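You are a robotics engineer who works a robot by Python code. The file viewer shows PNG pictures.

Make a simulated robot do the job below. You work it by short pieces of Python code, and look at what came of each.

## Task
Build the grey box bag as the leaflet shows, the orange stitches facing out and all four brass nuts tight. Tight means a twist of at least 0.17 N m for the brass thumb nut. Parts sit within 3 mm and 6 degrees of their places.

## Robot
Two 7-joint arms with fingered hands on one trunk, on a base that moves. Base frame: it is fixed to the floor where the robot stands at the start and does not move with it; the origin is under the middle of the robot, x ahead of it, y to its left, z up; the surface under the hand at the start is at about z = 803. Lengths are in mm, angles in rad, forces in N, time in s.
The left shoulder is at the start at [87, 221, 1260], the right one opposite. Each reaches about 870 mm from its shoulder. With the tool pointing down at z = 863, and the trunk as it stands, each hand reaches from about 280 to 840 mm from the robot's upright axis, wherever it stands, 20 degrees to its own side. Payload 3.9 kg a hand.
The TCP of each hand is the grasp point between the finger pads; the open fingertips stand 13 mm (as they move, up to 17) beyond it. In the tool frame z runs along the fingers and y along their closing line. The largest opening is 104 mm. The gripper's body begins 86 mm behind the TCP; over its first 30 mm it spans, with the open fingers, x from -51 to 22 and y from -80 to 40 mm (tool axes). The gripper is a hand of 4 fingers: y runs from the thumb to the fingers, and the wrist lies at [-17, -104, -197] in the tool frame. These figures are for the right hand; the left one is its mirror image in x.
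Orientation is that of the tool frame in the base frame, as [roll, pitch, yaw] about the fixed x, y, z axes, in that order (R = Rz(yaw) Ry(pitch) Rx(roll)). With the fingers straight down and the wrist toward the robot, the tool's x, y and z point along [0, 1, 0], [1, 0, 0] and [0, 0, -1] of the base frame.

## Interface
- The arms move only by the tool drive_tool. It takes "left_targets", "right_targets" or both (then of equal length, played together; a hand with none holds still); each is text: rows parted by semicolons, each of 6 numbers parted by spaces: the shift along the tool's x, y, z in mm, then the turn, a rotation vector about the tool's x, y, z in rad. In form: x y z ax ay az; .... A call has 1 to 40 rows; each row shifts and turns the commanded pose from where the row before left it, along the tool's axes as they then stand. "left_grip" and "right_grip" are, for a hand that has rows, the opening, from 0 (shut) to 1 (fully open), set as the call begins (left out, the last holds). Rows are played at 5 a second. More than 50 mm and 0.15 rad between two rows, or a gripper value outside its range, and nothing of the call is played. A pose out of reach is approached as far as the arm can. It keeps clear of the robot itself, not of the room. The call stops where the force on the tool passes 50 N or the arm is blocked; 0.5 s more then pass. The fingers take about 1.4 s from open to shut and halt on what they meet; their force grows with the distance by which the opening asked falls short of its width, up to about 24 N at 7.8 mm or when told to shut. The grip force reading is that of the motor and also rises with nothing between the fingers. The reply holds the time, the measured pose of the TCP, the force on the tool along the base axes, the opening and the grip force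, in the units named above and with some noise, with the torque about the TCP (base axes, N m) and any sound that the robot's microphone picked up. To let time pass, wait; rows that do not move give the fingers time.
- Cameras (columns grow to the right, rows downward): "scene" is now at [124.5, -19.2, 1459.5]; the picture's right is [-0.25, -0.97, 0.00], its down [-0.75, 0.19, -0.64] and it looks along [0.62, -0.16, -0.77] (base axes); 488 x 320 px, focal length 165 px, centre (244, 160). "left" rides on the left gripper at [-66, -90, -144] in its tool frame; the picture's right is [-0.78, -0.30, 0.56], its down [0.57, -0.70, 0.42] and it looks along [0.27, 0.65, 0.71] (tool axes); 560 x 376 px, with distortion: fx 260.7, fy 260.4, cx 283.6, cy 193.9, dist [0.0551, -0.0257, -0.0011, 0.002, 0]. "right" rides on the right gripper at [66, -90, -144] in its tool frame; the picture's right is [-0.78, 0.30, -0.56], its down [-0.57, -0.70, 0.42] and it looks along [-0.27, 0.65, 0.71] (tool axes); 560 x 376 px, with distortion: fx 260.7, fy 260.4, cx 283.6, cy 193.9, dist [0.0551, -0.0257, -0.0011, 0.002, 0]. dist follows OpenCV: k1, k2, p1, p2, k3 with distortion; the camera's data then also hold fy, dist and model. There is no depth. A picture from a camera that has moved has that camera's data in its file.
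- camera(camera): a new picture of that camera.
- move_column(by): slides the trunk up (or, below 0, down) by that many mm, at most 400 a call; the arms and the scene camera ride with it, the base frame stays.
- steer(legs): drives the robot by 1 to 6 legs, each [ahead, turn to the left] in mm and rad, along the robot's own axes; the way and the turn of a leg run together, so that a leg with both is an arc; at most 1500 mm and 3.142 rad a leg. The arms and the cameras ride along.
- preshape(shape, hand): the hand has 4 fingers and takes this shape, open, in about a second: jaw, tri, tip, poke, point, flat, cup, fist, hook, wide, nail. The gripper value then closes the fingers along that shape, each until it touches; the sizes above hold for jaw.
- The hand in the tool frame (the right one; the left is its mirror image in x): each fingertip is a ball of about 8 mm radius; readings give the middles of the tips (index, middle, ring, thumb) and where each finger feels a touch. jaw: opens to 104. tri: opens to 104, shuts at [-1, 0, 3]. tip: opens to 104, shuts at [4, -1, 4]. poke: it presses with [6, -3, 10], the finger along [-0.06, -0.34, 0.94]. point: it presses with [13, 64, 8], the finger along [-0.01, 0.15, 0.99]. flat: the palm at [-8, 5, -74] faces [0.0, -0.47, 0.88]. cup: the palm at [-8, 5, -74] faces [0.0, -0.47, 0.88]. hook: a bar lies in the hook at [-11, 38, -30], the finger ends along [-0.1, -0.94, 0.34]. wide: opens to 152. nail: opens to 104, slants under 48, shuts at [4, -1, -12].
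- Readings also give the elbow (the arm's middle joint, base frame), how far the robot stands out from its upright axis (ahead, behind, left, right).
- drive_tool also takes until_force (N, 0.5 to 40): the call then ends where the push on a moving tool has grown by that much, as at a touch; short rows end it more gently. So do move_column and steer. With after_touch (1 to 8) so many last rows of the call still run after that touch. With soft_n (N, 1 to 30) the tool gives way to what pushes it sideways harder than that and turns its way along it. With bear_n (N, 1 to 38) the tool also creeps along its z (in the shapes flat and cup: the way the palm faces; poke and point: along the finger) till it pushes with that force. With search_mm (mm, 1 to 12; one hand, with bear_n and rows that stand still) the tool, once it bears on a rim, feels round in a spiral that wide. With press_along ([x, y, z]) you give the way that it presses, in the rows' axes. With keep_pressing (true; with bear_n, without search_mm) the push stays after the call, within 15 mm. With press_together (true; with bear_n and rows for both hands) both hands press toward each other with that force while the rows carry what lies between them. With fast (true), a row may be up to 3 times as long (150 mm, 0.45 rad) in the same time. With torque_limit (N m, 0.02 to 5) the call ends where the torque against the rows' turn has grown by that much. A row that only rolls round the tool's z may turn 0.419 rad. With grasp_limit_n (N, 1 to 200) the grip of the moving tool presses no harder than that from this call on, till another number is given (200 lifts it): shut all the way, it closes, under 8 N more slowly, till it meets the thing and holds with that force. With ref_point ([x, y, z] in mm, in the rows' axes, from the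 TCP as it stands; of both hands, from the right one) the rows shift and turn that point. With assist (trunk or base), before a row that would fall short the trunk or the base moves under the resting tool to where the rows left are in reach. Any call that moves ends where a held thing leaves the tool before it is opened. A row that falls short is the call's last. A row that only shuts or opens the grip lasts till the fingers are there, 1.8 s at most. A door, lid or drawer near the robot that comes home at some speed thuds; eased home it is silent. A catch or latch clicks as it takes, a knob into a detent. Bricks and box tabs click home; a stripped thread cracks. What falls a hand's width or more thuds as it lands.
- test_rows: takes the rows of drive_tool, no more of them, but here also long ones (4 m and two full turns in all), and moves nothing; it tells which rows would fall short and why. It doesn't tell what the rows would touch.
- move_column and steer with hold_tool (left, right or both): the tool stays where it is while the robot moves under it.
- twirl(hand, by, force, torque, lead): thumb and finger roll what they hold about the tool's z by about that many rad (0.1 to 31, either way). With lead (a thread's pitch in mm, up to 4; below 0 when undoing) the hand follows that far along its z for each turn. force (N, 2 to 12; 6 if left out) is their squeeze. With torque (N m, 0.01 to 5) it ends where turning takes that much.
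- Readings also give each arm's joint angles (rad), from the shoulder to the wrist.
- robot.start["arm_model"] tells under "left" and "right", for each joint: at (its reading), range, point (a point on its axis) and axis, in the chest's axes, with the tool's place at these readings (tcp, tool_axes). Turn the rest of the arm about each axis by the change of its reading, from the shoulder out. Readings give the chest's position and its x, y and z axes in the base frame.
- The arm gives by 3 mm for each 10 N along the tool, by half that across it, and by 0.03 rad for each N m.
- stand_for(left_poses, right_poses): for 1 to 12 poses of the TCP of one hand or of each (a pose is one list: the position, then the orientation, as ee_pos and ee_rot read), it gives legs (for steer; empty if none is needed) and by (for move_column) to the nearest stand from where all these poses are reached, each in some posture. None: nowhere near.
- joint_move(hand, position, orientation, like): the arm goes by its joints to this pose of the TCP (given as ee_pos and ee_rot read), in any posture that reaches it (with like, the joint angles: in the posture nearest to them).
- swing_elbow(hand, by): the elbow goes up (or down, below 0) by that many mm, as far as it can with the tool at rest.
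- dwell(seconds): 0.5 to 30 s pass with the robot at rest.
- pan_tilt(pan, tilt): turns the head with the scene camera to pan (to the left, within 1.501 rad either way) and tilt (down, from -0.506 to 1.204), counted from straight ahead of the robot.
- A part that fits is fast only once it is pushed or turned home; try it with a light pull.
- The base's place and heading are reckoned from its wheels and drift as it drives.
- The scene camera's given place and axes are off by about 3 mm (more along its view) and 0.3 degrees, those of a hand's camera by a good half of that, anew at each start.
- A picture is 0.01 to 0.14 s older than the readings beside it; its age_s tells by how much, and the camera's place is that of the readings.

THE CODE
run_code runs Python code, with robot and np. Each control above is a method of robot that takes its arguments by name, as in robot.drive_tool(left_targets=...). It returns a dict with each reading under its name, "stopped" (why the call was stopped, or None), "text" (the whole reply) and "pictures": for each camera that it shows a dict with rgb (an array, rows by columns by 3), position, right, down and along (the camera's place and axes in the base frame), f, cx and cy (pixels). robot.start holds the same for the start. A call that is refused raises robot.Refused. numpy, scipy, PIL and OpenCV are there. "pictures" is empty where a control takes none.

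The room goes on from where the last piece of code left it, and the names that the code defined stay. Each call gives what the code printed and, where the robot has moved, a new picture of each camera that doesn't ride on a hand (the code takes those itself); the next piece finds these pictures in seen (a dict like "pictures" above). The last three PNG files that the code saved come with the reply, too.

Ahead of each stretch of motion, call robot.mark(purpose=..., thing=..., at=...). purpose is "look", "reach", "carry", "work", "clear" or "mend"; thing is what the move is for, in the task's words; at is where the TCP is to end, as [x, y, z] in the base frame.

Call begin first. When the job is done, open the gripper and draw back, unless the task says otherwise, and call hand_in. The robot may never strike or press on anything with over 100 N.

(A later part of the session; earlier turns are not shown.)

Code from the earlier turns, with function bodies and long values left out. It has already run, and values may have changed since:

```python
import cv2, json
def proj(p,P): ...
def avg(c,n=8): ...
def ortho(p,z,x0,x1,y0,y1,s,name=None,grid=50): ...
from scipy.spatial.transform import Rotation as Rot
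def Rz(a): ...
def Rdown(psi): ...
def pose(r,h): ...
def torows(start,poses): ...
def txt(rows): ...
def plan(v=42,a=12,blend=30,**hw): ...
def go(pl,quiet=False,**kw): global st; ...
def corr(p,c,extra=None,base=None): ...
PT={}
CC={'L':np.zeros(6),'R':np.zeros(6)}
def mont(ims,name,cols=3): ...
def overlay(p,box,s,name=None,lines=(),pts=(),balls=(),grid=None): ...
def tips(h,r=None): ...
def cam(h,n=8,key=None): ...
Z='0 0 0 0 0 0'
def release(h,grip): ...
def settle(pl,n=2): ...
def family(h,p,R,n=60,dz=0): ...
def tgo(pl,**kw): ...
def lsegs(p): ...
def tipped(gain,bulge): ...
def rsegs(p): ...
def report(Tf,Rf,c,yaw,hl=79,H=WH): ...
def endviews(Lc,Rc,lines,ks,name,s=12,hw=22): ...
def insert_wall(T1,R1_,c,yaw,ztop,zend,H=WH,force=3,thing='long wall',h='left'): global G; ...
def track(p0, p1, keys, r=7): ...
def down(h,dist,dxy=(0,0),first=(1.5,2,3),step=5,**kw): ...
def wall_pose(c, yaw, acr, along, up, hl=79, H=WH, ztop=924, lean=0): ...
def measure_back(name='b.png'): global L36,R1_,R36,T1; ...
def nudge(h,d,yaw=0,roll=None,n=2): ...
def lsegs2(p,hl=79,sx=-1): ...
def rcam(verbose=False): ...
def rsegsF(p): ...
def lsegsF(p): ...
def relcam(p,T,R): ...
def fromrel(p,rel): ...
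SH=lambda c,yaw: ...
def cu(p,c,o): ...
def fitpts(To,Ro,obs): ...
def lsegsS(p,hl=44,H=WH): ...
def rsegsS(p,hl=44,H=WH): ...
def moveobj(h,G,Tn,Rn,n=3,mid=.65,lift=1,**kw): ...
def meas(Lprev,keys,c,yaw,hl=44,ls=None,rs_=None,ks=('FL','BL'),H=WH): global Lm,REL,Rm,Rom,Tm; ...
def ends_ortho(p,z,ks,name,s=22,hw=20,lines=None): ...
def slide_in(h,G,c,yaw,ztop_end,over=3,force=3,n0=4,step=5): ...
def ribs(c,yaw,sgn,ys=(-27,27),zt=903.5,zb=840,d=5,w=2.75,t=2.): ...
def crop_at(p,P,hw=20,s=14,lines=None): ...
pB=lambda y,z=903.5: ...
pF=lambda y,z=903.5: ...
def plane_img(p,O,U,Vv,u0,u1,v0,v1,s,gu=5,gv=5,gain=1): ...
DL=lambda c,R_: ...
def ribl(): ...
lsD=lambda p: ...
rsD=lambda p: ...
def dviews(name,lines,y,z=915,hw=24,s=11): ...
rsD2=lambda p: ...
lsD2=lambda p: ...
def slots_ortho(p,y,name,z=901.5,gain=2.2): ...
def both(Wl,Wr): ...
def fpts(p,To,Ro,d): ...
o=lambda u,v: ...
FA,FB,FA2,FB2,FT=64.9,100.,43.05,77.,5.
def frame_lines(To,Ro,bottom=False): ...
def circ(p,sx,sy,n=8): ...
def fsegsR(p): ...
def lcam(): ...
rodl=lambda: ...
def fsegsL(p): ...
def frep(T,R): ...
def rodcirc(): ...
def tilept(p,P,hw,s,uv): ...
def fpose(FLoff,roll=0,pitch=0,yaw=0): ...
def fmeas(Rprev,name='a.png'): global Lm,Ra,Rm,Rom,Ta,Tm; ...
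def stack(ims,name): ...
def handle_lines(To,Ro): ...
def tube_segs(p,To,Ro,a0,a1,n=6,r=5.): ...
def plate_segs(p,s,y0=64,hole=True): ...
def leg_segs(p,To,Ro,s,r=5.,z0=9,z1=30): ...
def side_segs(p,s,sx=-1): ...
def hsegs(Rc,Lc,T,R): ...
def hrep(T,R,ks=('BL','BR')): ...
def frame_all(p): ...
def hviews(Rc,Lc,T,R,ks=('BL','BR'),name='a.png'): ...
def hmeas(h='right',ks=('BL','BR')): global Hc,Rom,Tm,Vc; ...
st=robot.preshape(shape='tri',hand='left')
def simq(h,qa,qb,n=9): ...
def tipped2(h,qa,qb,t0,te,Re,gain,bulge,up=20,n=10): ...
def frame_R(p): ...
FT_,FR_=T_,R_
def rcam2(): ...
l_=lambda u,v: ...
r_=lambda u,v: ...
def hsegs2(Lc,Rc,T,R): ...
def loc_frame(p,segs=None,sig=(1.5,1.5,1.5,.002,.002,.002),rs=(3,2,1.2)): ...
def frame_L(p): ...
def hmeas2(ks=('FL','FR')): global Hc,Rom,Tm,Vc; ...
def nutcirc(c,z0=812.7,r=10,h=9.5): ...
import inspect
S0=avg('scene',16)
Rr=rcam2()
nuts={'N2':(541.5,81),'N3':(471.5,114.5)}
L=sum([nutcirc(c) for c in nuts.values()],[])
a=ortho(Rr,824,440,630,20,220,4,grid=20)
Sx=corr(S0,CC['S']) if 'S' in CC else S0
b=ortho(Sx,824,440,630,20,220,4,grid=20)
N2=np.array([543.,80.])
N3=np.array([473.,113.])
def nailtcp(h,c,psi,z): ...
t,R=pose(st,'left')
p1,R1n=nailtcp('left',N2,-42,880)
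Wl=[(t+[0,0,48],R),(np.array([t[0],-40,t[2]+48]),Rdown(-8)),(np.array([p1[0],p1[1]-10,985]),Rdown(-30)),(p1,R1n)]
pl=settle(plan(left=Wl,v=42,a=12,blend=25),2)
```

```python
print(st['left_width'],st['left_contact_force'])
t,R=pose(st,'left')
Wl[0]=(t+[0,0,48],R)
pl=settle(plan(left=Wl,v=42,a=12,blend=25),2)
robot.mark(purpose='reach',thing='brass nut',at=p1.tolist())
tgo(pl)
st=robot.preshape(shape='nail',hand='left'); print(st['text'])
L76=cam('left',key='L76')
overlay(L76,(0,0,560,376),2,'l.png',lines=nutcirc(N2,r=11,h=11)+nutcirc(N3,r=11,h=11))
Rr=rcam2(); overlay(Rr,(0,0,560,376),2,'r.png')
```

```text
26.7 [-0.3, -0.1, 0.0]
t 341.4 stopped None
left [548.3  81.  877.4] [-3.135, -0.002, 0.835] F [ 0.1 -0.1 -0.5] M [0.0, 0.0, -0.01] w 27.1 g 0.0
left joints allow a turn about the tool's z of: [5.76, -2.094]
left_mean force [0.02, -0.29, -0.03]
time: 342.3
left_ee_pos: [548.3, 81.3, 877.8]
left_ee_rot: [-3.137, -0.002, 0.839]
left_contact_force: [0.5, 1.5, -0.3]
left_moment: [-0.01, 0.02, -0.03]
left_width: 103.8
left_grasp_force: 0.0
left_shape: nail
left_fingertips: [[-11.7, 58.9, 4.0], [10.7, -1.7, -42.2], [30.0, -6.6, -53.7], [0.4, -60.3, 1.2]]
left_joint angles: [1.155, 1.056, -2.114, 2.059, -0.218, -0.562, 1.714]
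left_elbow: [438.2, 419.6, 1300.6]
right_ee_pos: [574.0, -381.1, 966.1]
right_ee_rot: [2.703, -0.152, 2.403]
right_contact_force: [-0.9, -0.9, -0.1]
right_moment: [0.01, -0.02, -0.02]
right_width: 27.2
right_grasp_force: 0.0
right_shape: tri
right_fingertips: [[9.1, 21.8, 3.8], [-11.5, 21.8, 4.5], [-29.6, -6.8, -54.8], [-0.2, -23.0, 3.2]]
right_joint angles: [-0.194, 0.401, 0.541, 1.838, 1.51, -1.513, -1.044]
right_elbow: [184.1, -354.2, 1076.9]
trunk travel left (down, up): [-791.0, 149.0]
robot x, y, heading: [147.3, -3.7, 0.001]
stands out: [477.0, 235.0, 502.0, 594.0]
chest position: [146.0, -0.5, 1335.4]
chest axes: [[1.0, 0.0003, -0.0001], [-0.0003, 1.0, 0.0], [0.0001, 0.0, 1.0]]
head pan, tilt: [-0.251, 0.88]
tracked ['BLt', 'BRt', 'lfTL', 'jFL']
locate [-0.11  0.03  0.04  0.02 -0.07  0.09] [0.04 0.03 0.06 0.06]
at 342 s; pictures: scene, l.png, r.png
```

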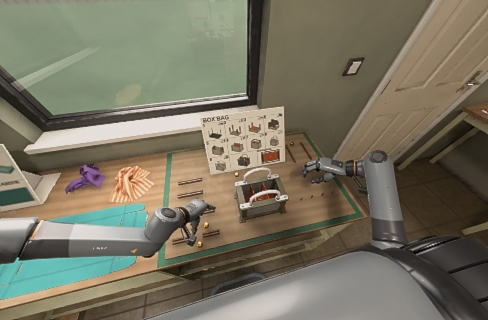

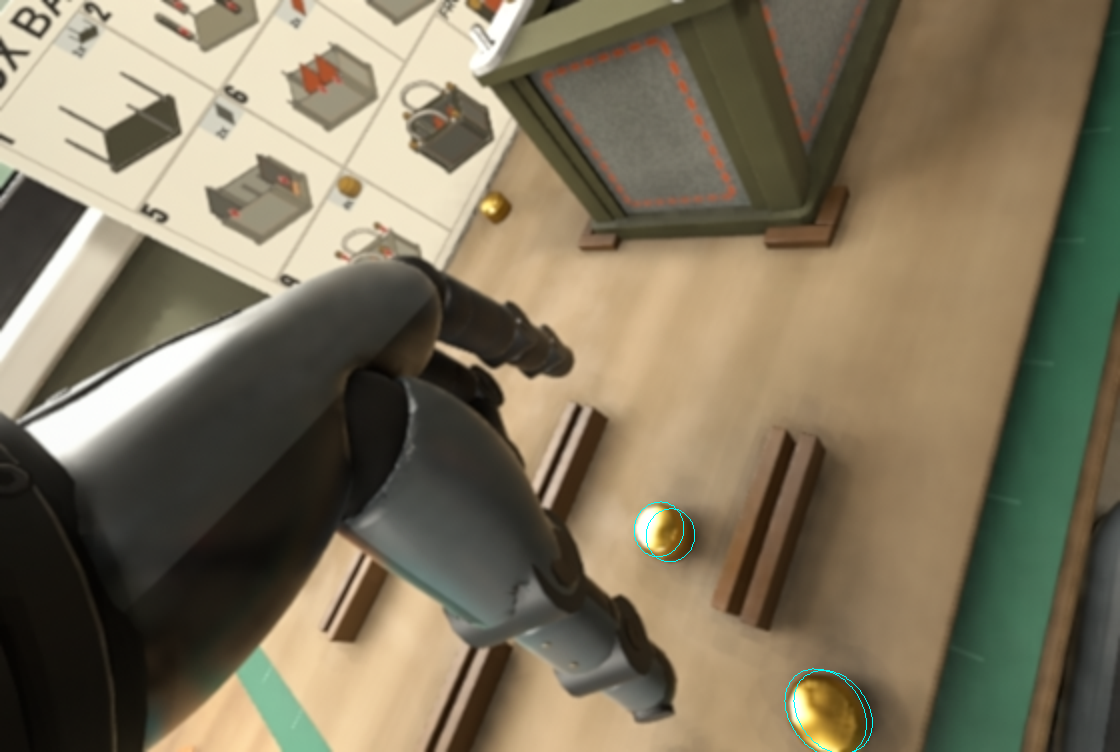

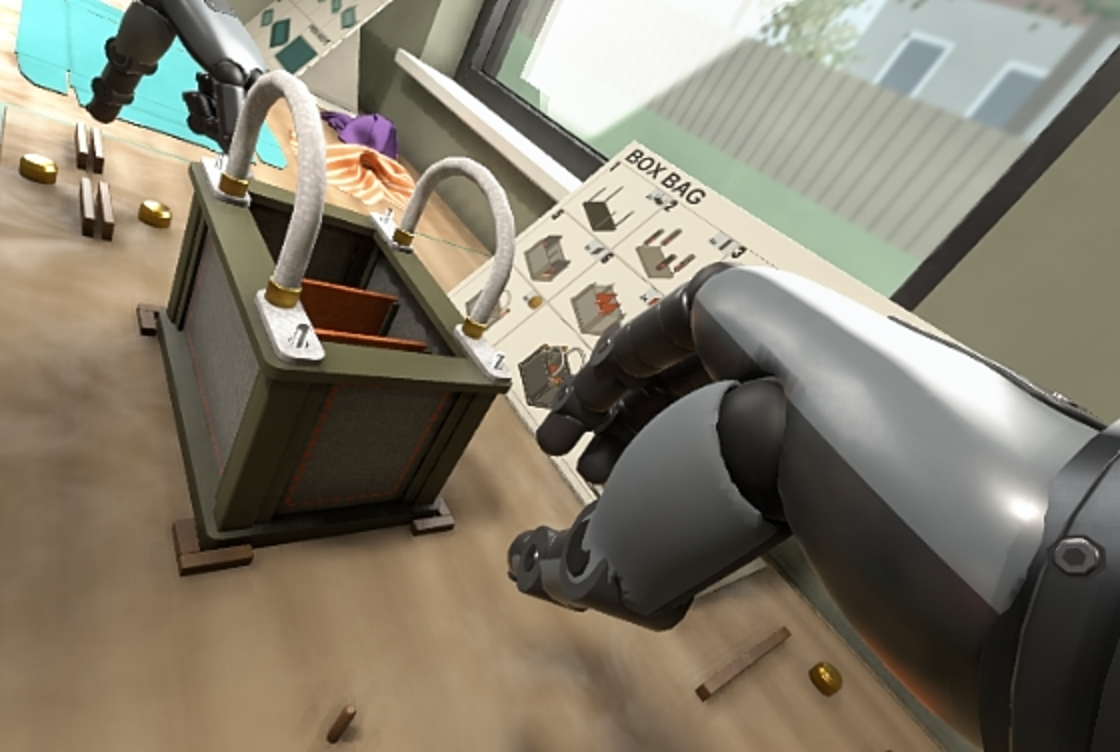

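```python
crop_at(L76,[*N2,818],24,14,nutcirc(N2,r=11,h=11)).save('a.png')
p2,R2n=nailtcp('left',N2,-42,824)
robot.mark(purpose='reach',thing='brass nut',at=[p2[0],p2[1],807])
tgo(settle(plan(left=[(p2,R2n)],v=16,a=6),2),left_grip=0.32)
print(st['left_fingertips'],tips('left'))
L77=cam('left',key='L77')
overlay(L77,(200,120,400,320),5,'l.png',lines=nutcirc(N2,r=11,h=11),balls=[(c,8) for c in tips('left')[[0,3]]])
Rr=rcam2(); overlay(Rr,(20,30,140,150),8,'r.png',lines=nutcirc(N2,r=11,h=11),balls=[(c,8) for c in tips('left')[[0,3]]])
```

```text
t 344.4 stopped None
left [548.1  83.5 826.1] [3.138, 0.002, 0.836] F [-0.1 -1.5  0.2] M [0.0, 0.0, -0.02] w 32.1 g 0.1
left joints allow a turn about the tool's z of: [5.76, -2.269]
left_mean force [0.26, -0.17, -0.1]
[[-8.7, 21.7, -12.4], [10.9, -5.4, -45.3], [30.0, -6.6, -53.7], [-1.2, -23.9, -14.6]] [[558.35  62.54 838.6 ]
 [551.34  95.38 871.36]
 [563.24 110.39 879.72]
 [529.54  98.69 840.62]]
tracked ['BLt', 'BRt', 'lfTL', 'jFL']
locate [-0.1  -0.07 -0.04 -0.01 -0.01  0.03] [0.15 0.07 0.02 0.1 ]
at 344 s; pictures: scene, a.png, l.png, r.png
```

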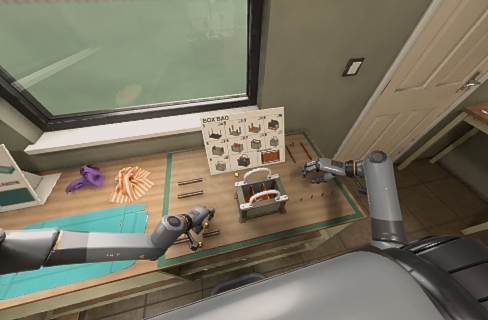

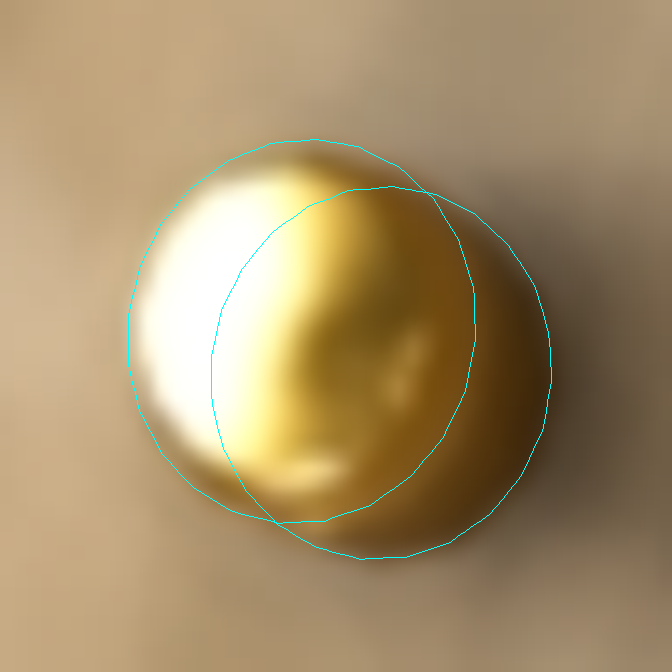

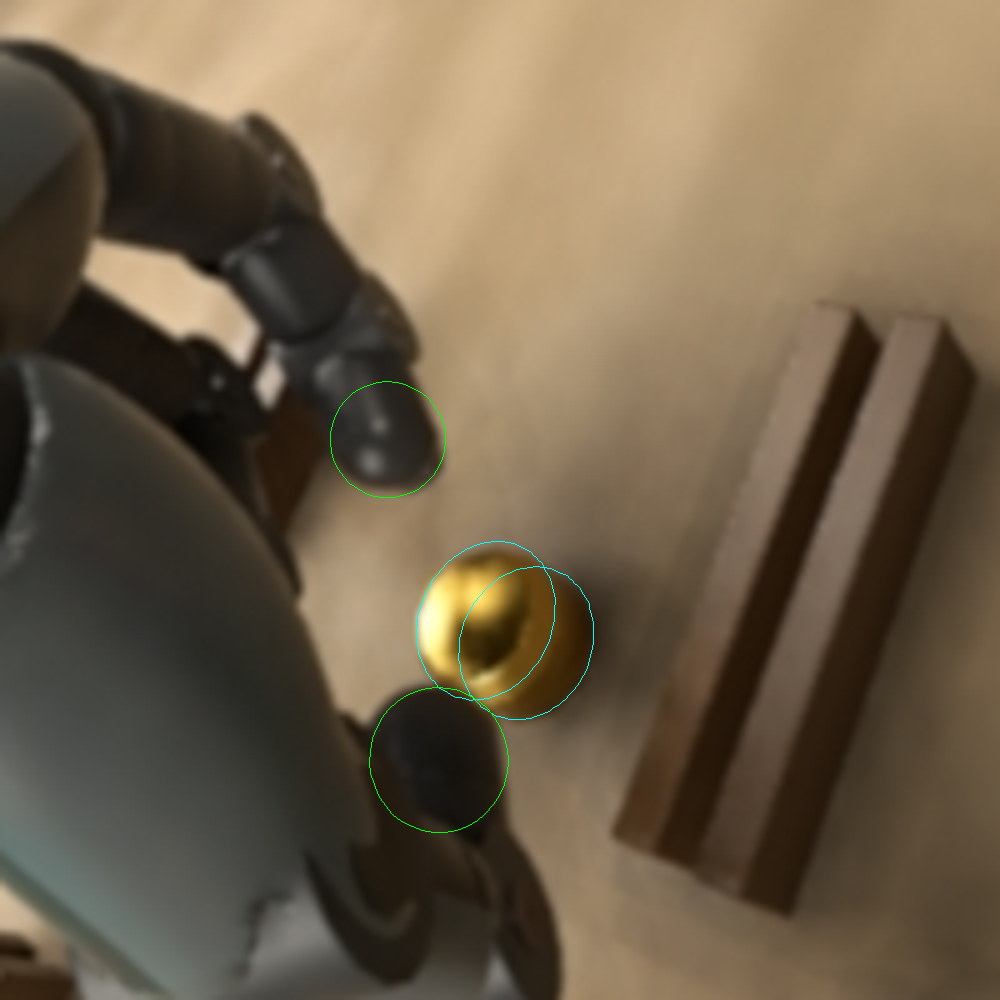

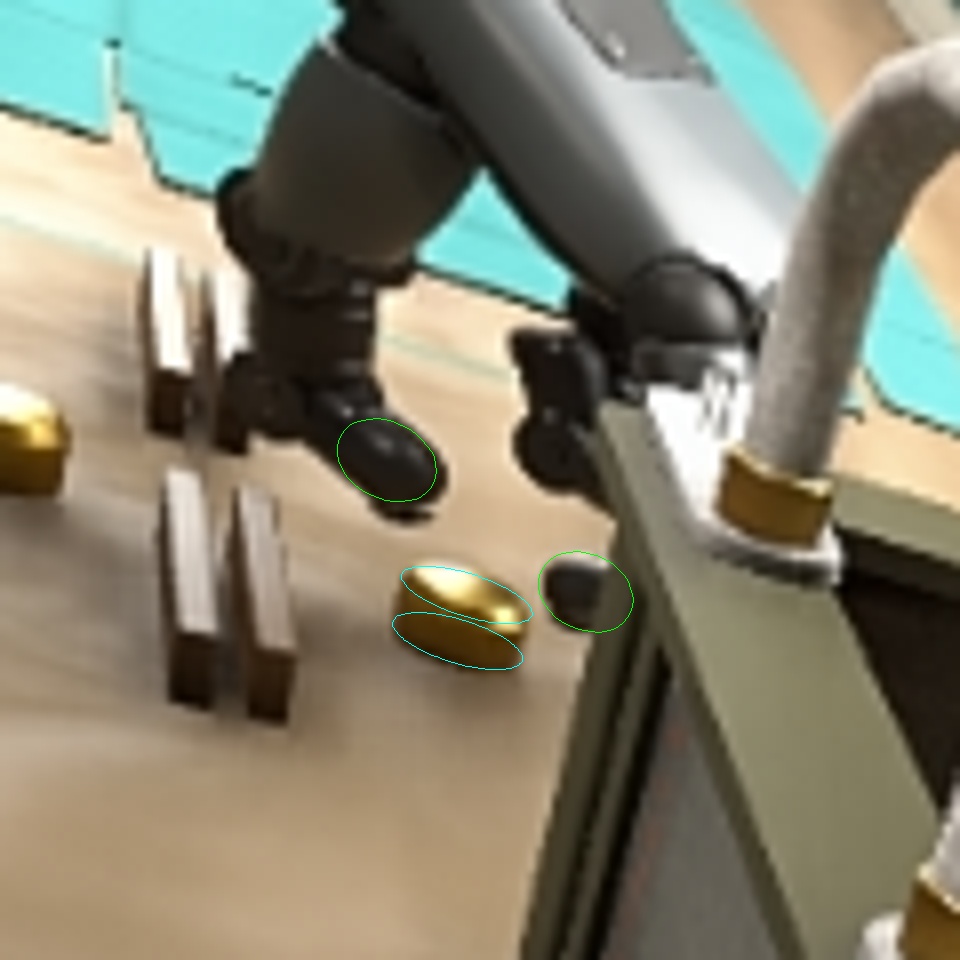

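```python
robot.mark(purpose='reach',thing='brass nut',at=[547.3,83.1,807])
down('left',22,dxy=(-0.8,-0.4),step=4,until_force=2.5)
print(tips('left')[[0,3]],st.get('left_touch'))
L78=cam('left',key='L78')
overlay(L78,(200,120,400,320),5,'l.png',lines=nutcirc(N2,r=11,h=9),balls=[(c,8) for c in tips('left')[[0,3]]])
Rr=rcam2(); overlay(Rr,(20,30,140,150),8,'r.png',lines=nutcirc(N2,r=11,h=9),balls=[(c,8) for c in tips('left')[[0,3]]])
```

```text
t 346.4 stopped stopped in row 7 (left hand): the force on the tool changed by as much as was asked; the commanded pose now lies on the row's line, as far along as the tool got
left [545.5  80.1 808. ] [3.138, 0.003, 0.836] F [ 0.7 -0.2  0.1] M [-0.03, 0.01, 0.03] w 33.3 g 0.0
left joints allow a turn about the tool's z of: [5.76, -2.443]
stopped in row 7 (left hand): the force on the tool changed by as much as was asked; the commanded pose now lies on the row's line, as far along as the tool got
left_touch [[-13.2, 18.9, -3.7], None, None, None]
[[556.94  56.88 820.42]
 [527.65  96.96 820.71]] [[-13.2, 18.9, -3.7], None, None, None]
tracked ['BLt', 'BRt', 'lfTL', 'jFL']
locate [-0.   -0.13  0.01 -0.03  0.16 -0.02] [0.11 0.07 0.06 0.13]
at 346 s; pictures: scene, l.png, r.png
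```

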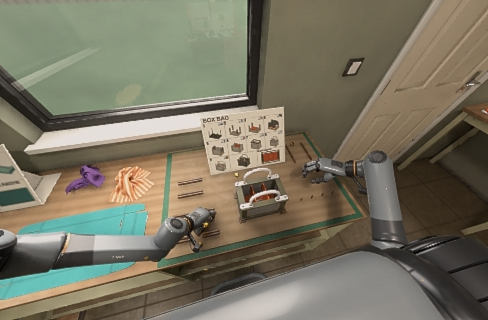

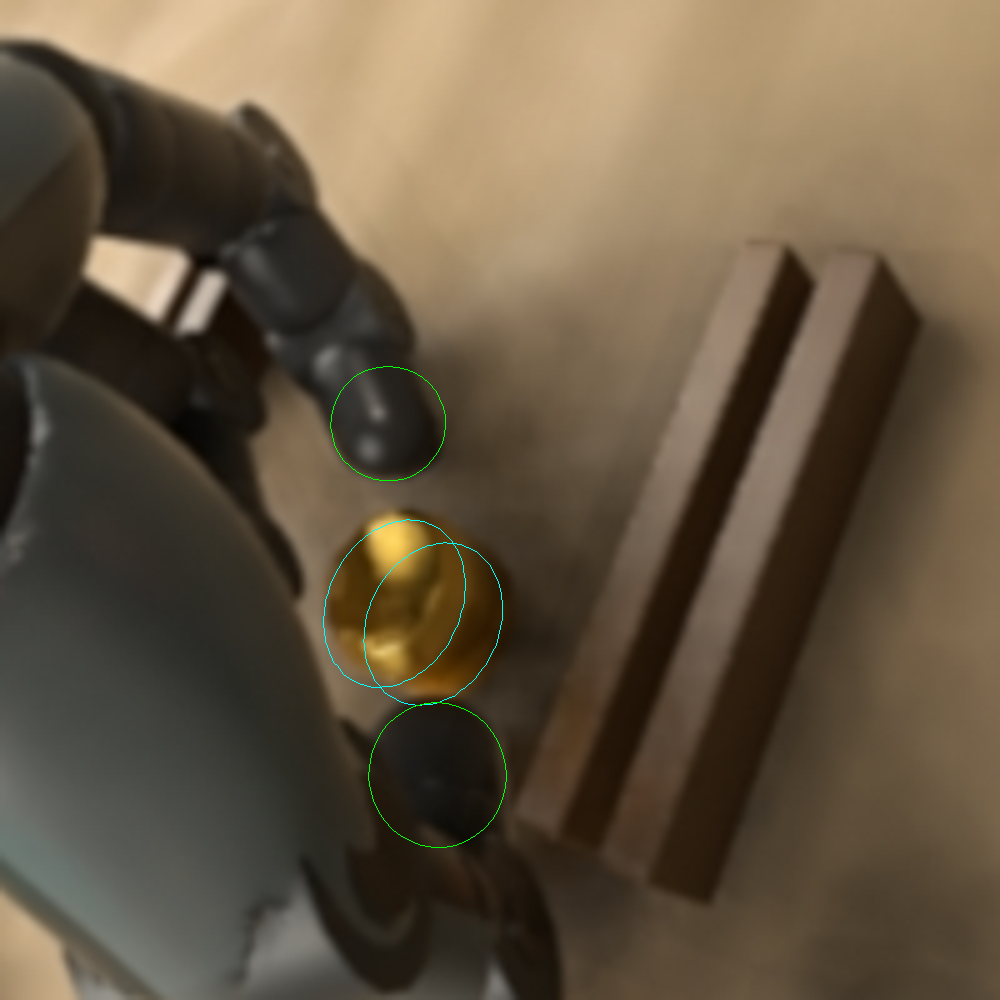

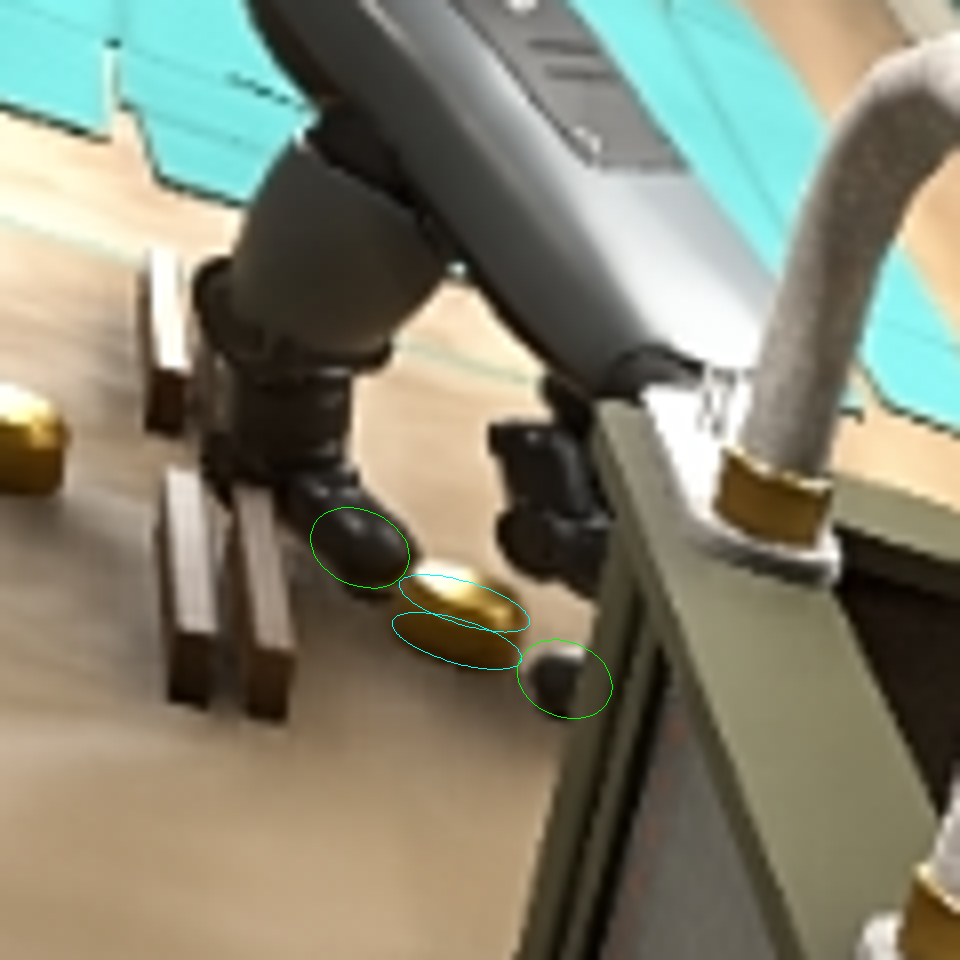

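```python
go({'left_targets':'; '.join([Z]*3)},left_grip=0,grasp_limit_n=5,bear_n=3)
print(st['left_fingertips'],st.get('left_touch'))
L79=cam('left',key='L79')
overlay(L79,(200,120,400,320),5,'l.png',lines=nutcirc(N2,r=11,h=9),balls=[(c,8) for c in tips('left')[[0,3]]])
Rr=rcam2(); overlay(Rr,(20,30,140,150),8,'r.png',lines=nutcirc(N2,r=11,h=9),balls=[(c,8) for c in tips('left')[[0,3]]])
```

```text
t 348.6 stopped None
left [545.4  83.1 807.3] [3.137, 0.003, 0.836] F [0.3 0.6 3.4] M [-0.03, 0.0, 0.01] w 17.7 g 5.3
left joints allow a turn about the tool's z of: [5.76, -2.443]
left_mean force [0.07, 0.64, 3.35]
left_touch [[-8.3, 9.9, -10.0], None, None, [-2.0, -12.6, -11.9]]
[[-8.2, 13.8, -11.7], [11.0, -3.6, -55.1], [29.7, -5.7, -61.5], [-0.3, -19.4, -13.8]] [[-8.3, 9.9, -10.0], None, None, [-2.0, -12.6, -11.9]]
tracked ['BLt', 'BRt', 'lfTL', 'jFL']
locate [-0.24  0.04  0.1   0.01 -0.06  0.26] [0.11 0.06 0.09 0.16]
at 349 s; pictures: scene, l.png, r.png
```

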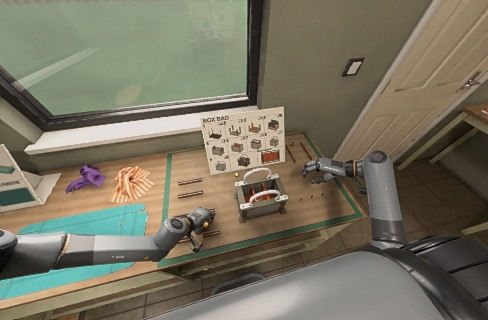

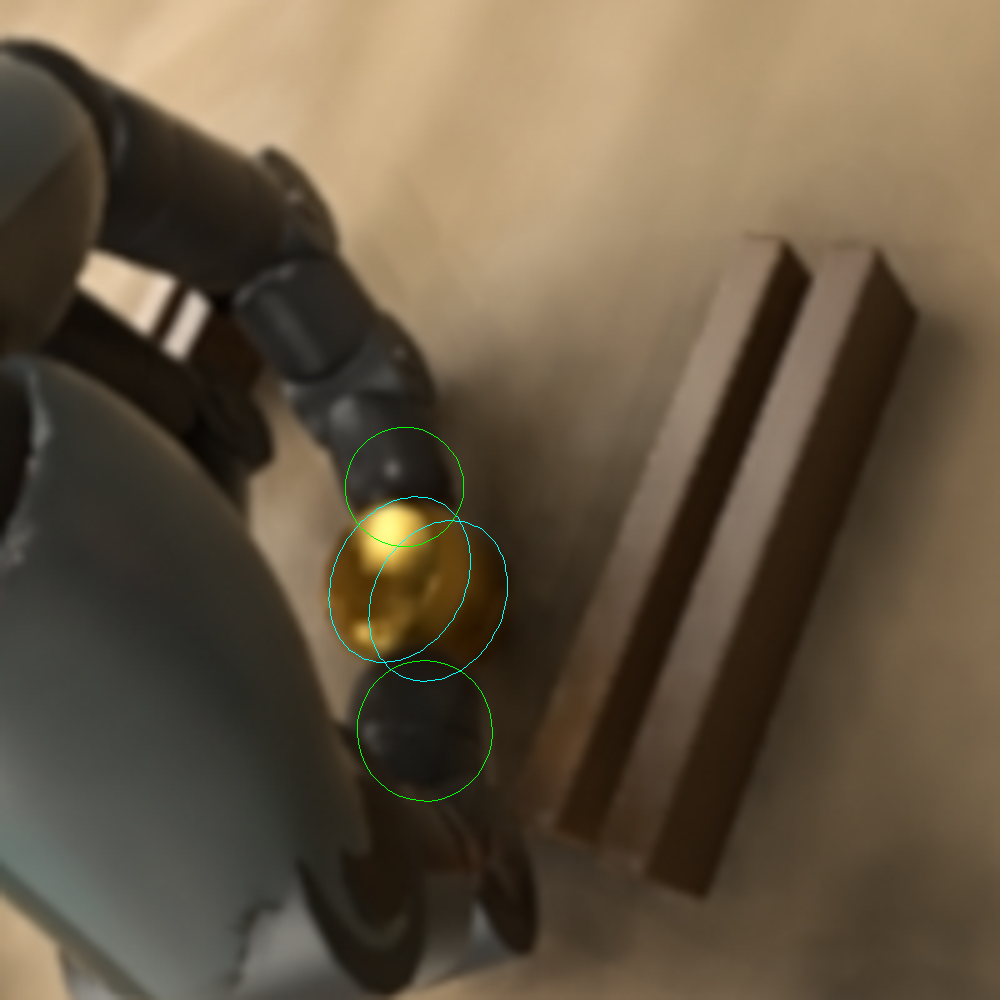

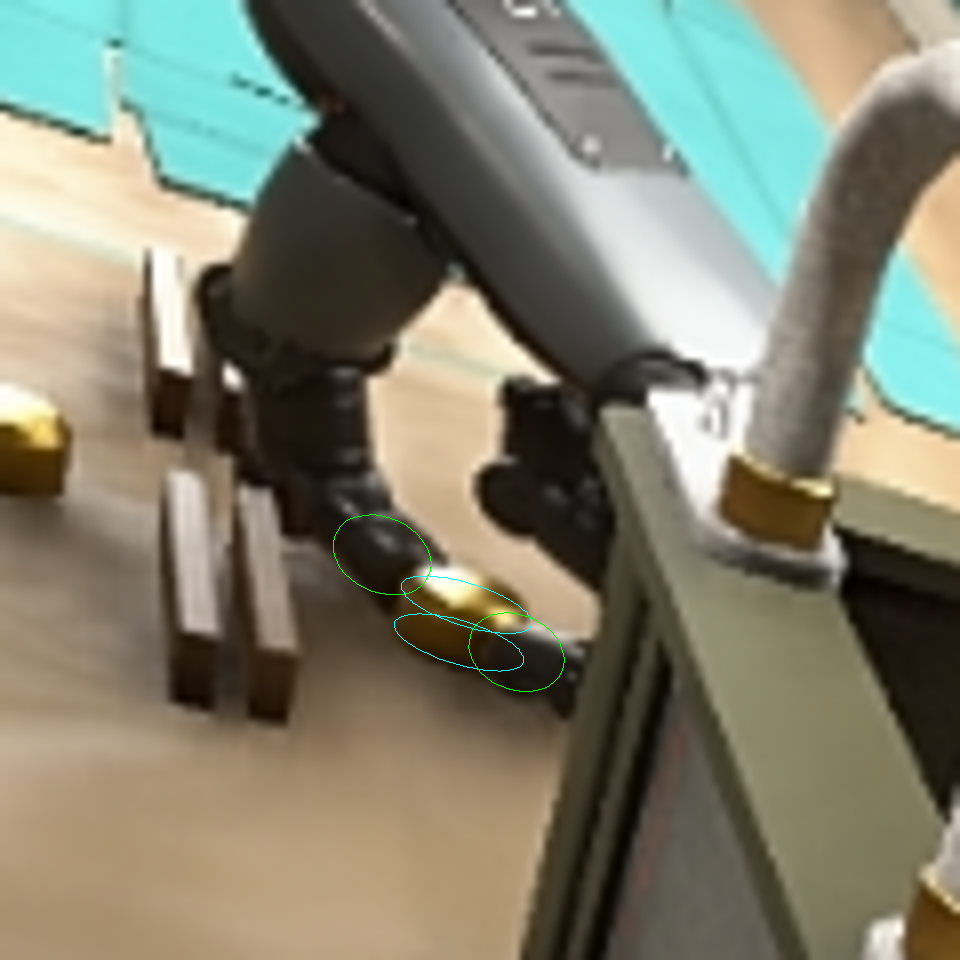

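```python
print(PT['FLt'],PT['BLt'],PT['FRt'],PT['BRt'])
GN={'left':np.array([-4.7,-1.5,-5.4])}   # middle of the nut's underside, tool frame
def nutpose(h,P,psi):
    R=Rdown(psi); return np.array(P,float)-R@GN[h],R
t,R=pose(st,'left')
ph,Rh=nutpose('left',PT['FLt']+[0,0,10],10)
lift=txt(torows((t,R),[(t+[0,0,z],R) for z in (4,12)]))
st_keep=st
import copy
def plan_from(h,start,W,**kw):
    global st
    s0=st; st=dict(st); st[h+'_ee_pos']=list(start[0]); st[h+'_ee_rot']=list(Rot.from_matrix(start[1]).as_euler('xyz'))
    try: return plan(**{h:W},**kw)
    finally: st=s0
Wl=[(t+[0,0,45],R),(np.array([t[0]-3,20,965]),Rdown(-15)),(np.array([ph[0],-55,972]),Rdown(6)),(ph+[0,0,14],Rh),(ph,Rh)]
pl=plan(left=Wl,v=32,a=6,blend=25); pl=settle(pl,3)
print(pl)
robot.mark(purpose='carry',thing='brass nut',at=(ph-[0,0,10]).tolist())
tgo(pl)
print(st['left_fingertips'],st.get('left_touch'))
L80=cam('left',key='L80')
t,R=pose(st,'left'); c=t+R@GN['left']; print(c)
overlay(L80,(200,120,420,340),5,'l.png',lines=nutcirc(c,c[2],r=11,h=9)+rodcirc())
Rr=rcam2(); overlay(Rr,(60,20,180,140),8,'r.png',lines=nutcirc(c,c[2],r=11,h=9)+rodcirc())
```

```text
[534.5  -84.03 943.22] [640.56 -87.15 942.96] [ 528.19 -259.83  943.08] [ 634.29 -263.6   942.98]
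{'left_targets': '-0.01714 0.02624 -5.71425 -0.00000 -0.00000 0.00000; -0.03429 0.05249 -11.42850 -0.00000 0.00000 -0.00000; -0.77635 0.67364 -17.09562 0.00006 0.00006 -0.00702; -4.62556 3.78893 -21.98915 0.00035 0.00037 -0.04392; -9.27205 6.89292 -21.25710 0.00069 0.00073 -0.08577; -10.46776 6.46259 -21.76061 0.00073 0.00078 -0.09151; -10.99687 5.46374 -21.77337 0.00073 0.00078 -0.09151; -11.48418 4.43258 -21.62459 0.00073 0.00077 -0.09151; -14.36815 3.69772 -13.85728 0.00043 0.00048 -0.09152; -18.12230 2.52250 -3.31984 0.00005 0.00006 -0.09152; -18.79645 0.83173 -1.74792 0.00000 0.00000 -0.09152; -17.65132 -0.82790 -1.60083 0.00000 0.00000 -0.08580; -16.56501 -1.60798 1.68801 0.00000 0.00000 -0.06864; -14.50269 -1.88642 7.05467 0.00000 0.00000 -0.04950; -6.68535 -1.04436 8.38594 0.00000 0.00000 -0.01957; -0.00000 0.00000 5.71434 0.00000 0.00000 -0.00000; 0 0 0 0 0 0; 0 0 0 0 0 0; 0 0 0 0 0 0'}
t 352.5 stopped None
left [534.9 -80.7 945.6] [-3.138, 0.0, 1.744] F [-1.3  0.  -0.1] M [-0.01, 0.01, 0.0] w 17.0 g 5.1
left joints allow a turn about the tool's z of: [3.665, -0.873]
left_mean force [0.02, 0.08, -0.5]
left_touch [[-8.6, 8.3, -12.4], None, None, [-0.6, -11.3, -14.6]]
[[-8.2, 13.8, -11.7], [11.0, -2.3, -54.9], [30.0, -5.7, -62.5], [-0.9, -19.3, -12.7]] [[-8.6, 8.3, -12.4], None, None, [-0.6, -11.3, -14.6]]
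[534.25 -85.58 951.01]
tracked ['BLt', 'BRt', 'lfTL', 'jFL']
locate [-0.08 -0.06 -0.04  0.05 -0.16 -0.02] [0.12 0.12 0.13 0.11]
at 353 s; pictures: scene, l.png, r.png
```

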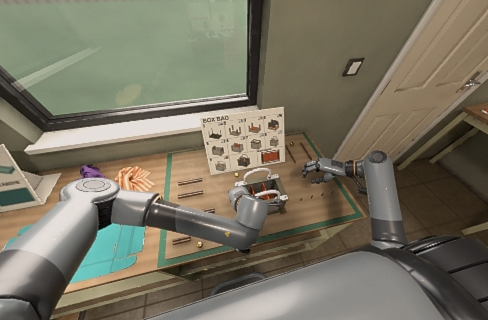

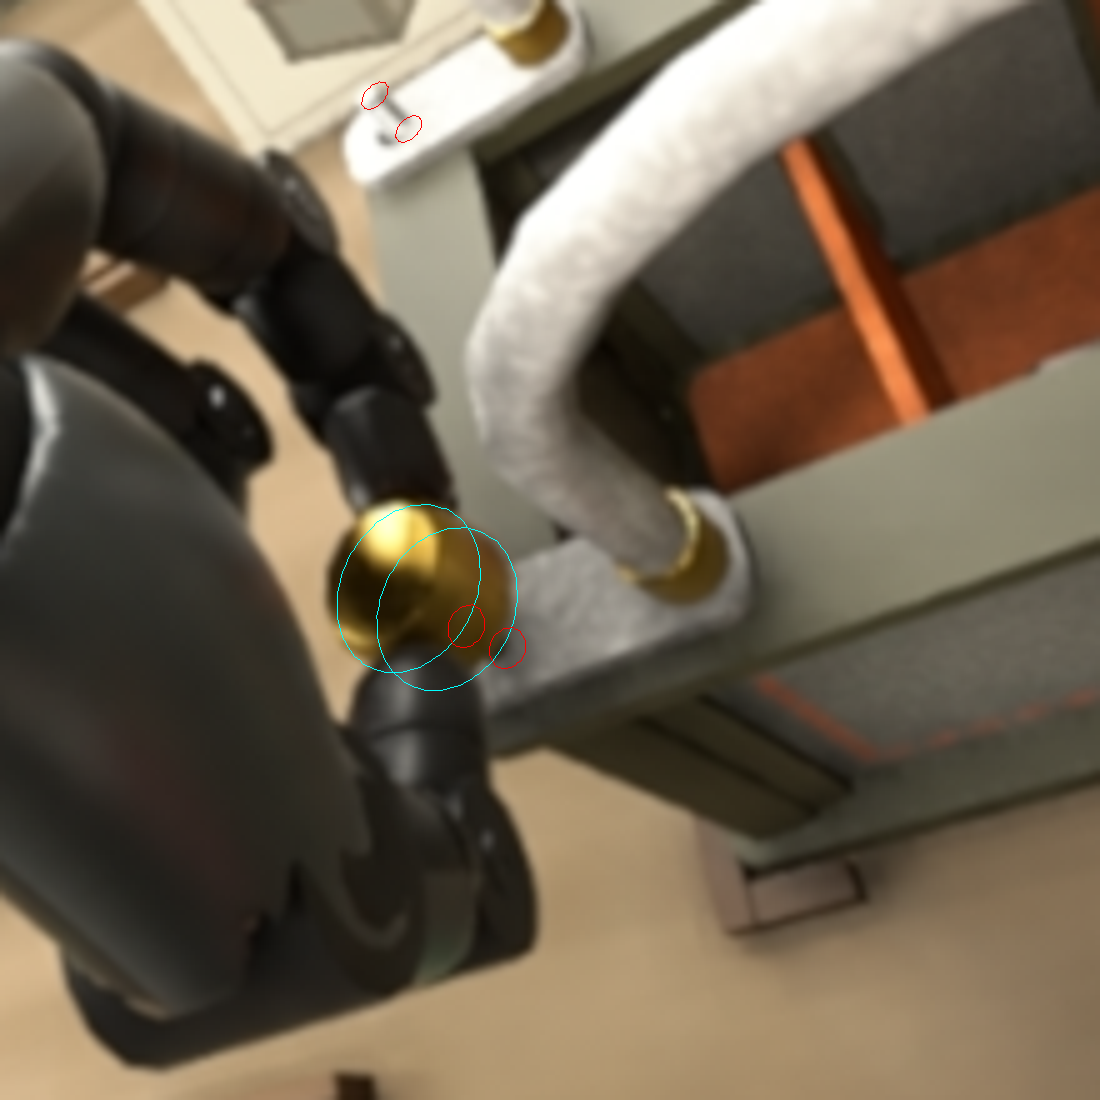

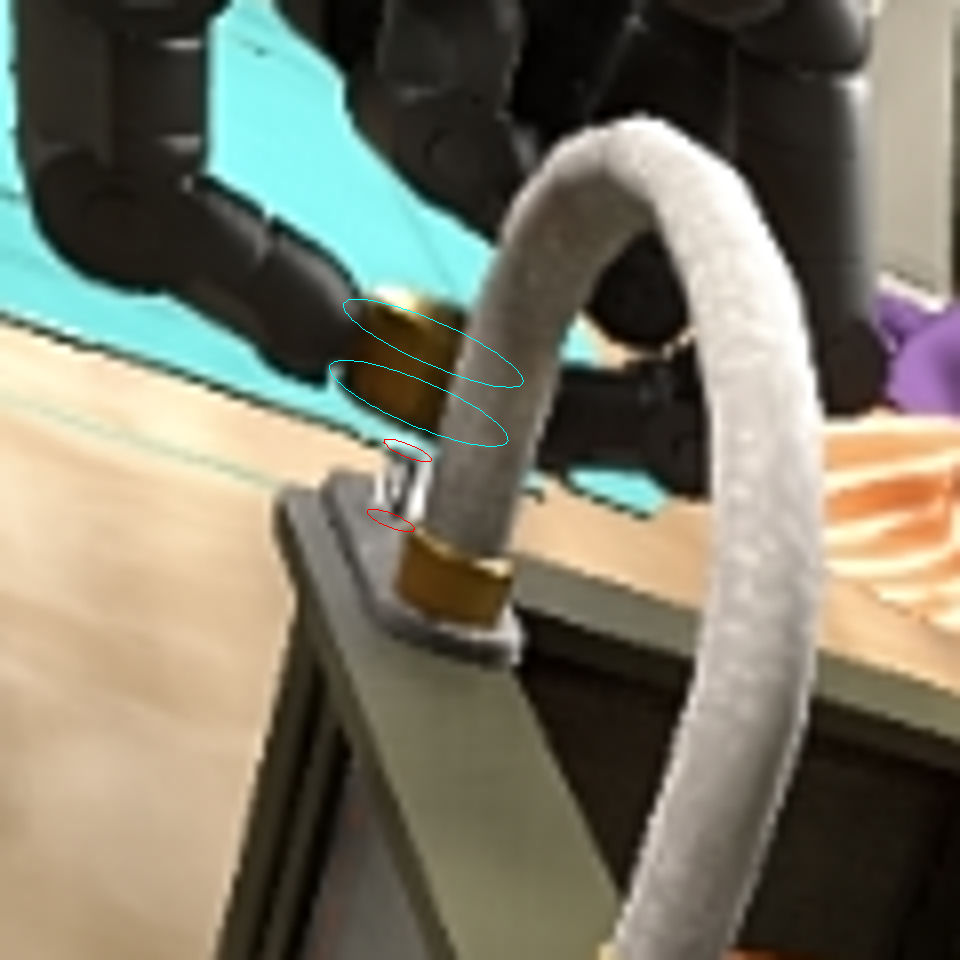

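```python
overlay(L80,(0,0,560,376),2.5,'l.png',lines=frame_lines(FT_,FR_))
```

```text
at 353 s; pictures: l.png
```

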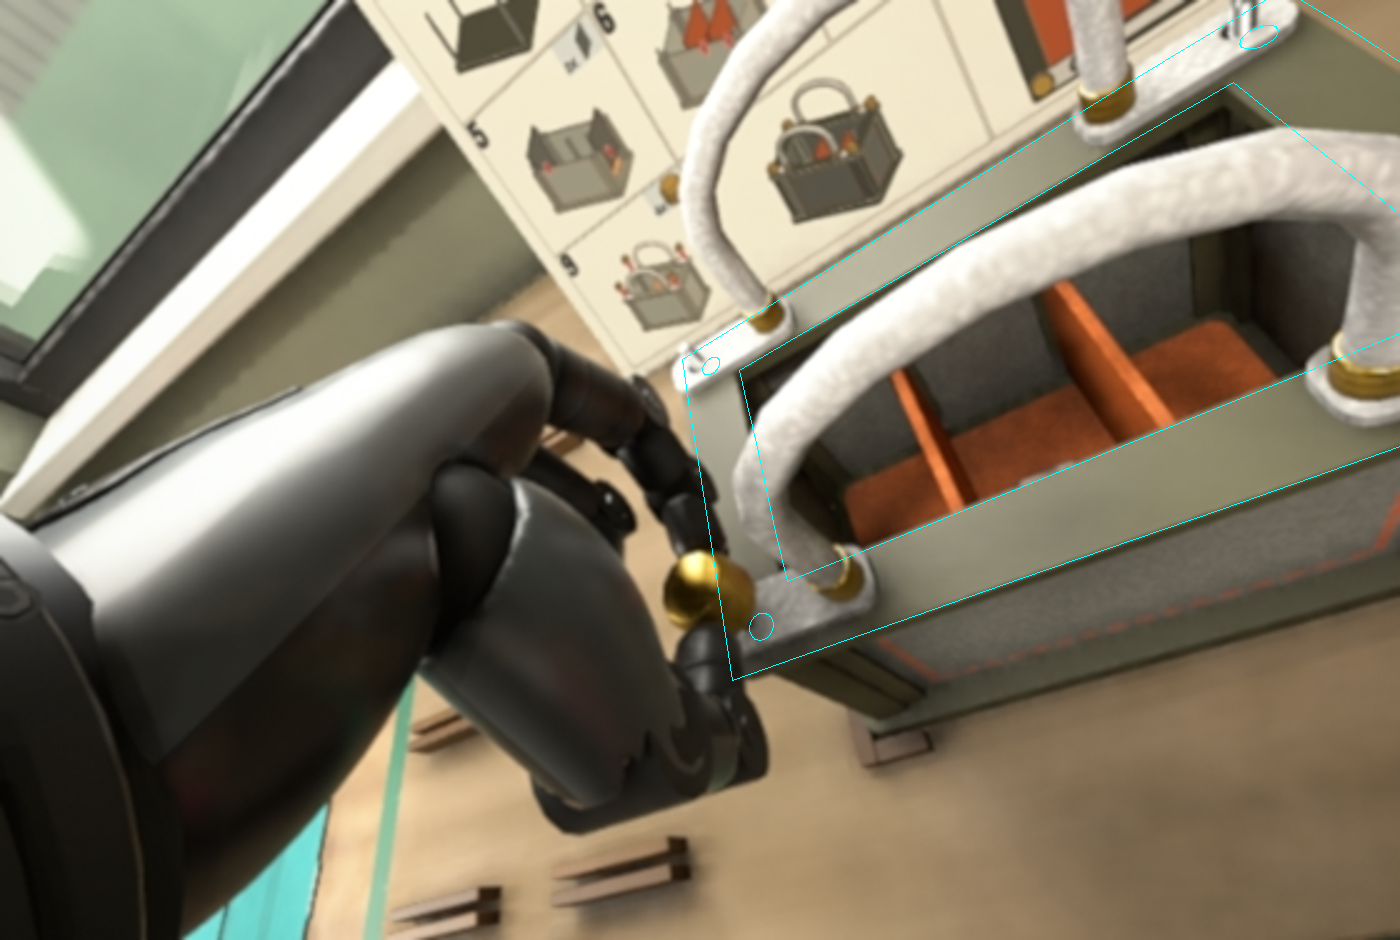

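```python
from matplotlib.path import Path as _P
```

```text
Traceback (most recent call last):
  File "code220", line 1, in <module>
    from matplotlib.path import Path as _P
ModuleNotFoundError: No module named 'matplotlib'
at 353 s; pictures: none, as the robot has not moved
```

```python
HP=np.array([[0,200],[170,130],[205,124],[232,140],[268,148],[292,195],[296,220],[306,235],[304,255],[300,280],[312,312],[230,340],[165,280],[60,376],[0,376]],np.float32)
def inhandmask(h,uv):
    P=HP.copy()
    if h=='right': P[:,0]=567.2-P[:,0]
    return np.array([cv2.pointPolygonTest(P,(float(u),float(v)),False)>=0 for u,v in uv])
_a=np.linspace(0,np.pi,40); _arch=np.r_[np.c_[np.zeros(8),np.full(8,55.5),np.linspace(4,34,8)],np.c_[0*_a,55.5*np.cos(_a),34.4+45*np.sin(_a)],np.c_[np.zeros(8),np.full(8,-55.5),np.linspace(4,34,8)]]
OCC=np.r_[_arch+[53,0,0],_arch+[-53,0,0]]
_pl=np.array([[sx*53+dx,sy*y,3] for sx in (-1,1) for sy in (-1,1) for dx in (-5,0,5) for y in np.arange(52,97,4)]); 
_nt=np.array([[sx*53,sy*88,z] for sx in (-1,1) for sy in (-1,1) for z in (6,12)])
def visible(p,P,h):
    Pw=P@FR_.T+FT_; o=p['position']; ok=np.ones(len(P),bool)
    for O_,r in ((OCC,9.5),(_pl,8.5),(_nt,14)):
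        Ow=O_@FR_.T+FT_-o
        for i,q in enumerate(Pw):
            d=(q-o)/np.linalg.norm(q-o); al=Ow@d; lat=np.linalg.norm(Ow-al[:,None]*d,axis=1)
            if (lat<r).any(): ok[i]=False
    uv=proj(p,Pw); ok&=(uv>5).all(1)&(uv<[555,371]).all(1)
    if h: ok&=~inhandmask(h,uv)
    return ok
def frame_vis(h):
    def f(p):
        out=[]
        for a,b in [([-FA,92,0],[-FA,-92,0]),([-FA2,72,0],[-FA2,-72,0]),([FA2,72,0],[FA2,-72,0]),([FA,92,0],[FA,-92,0]),([-39,FB2,0],[39,FB2,0]),([-39,-FB2,0],[39,-FB2,0]),([-56,FB,0],[56,FB,0]),([-56,-FB,0],[56,-FB,0])]:
            P=np.linspace(a,b,40); ok=visible(p,P,h); i=0
            while i<40:
                if ok[i]:
                    j=i
                    while j+1<40 and ok[j+1]: j+=1
                    if j-i>=2: out.append((p,P[i],P[j]))
                    i=j+1
                else: i+=1
        return out
    return f
Lq=loc_frame(L80,frame_vis('left'),rs=(3,2,1.2))
segl=lambda p,h:[(np.array([a,b])@FR_.T+FT_,(255,0,255)) for _,a,b in frame_vis(h)(p)]
overlay(Lq,(240,0,560,300),4,'l.png',lines=segl(Lq,'left')+rodcirc())
def nutsil(p,c,r=11,h=9,n=48,axis=(0,0,1)):
    a=np.linspace(0,2*np.pi,n,endpoint=False); ax=np.array(axis,float); ax/=np.linalg.norm(ax); u=np.cross([0,1,0],ax); u/=np.linalg.norm(u); v=np.cross(ax,u)
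    ring=np.cos(a)[:,None]*u+np.sin(a)[:,None]*v
    pts=np.concatenate([c+ring*rr+ax*z for rr,z in ((r,0),(r,h),(r*.87,h+1.9),(r*.5,h+3.5),(0,h+4))])
    uv=proj(p,pts).astype(np.float32); i=cv2.convexHull(uv,returnPoints=False)[:,0]; return np.r_[pts[i],pts[i[:1]]]
# free nut views to check the model
mont([crop_at(L76,[*N2,818],24,12,[nutsil(L76,np.r_[N2,812.7])]),crop_at(L77,[*N2,818],24,12,[nutsil(L77,np.r_[N2,812.7])]),crop_at(Rr,[*N3,818],18,16,[nutsil(Rr,np.r_[N3,812.7])])],'a.png')
```

```text
loc_frame [-0.29 -1.74 -0.5 ] [ 0.1  -0.99 -1.99] [-0.16, 0.28, -0.22, 0.02, -0.17, 0.09, 0.08]
at 353 s; pictures: l.png, a.png
```

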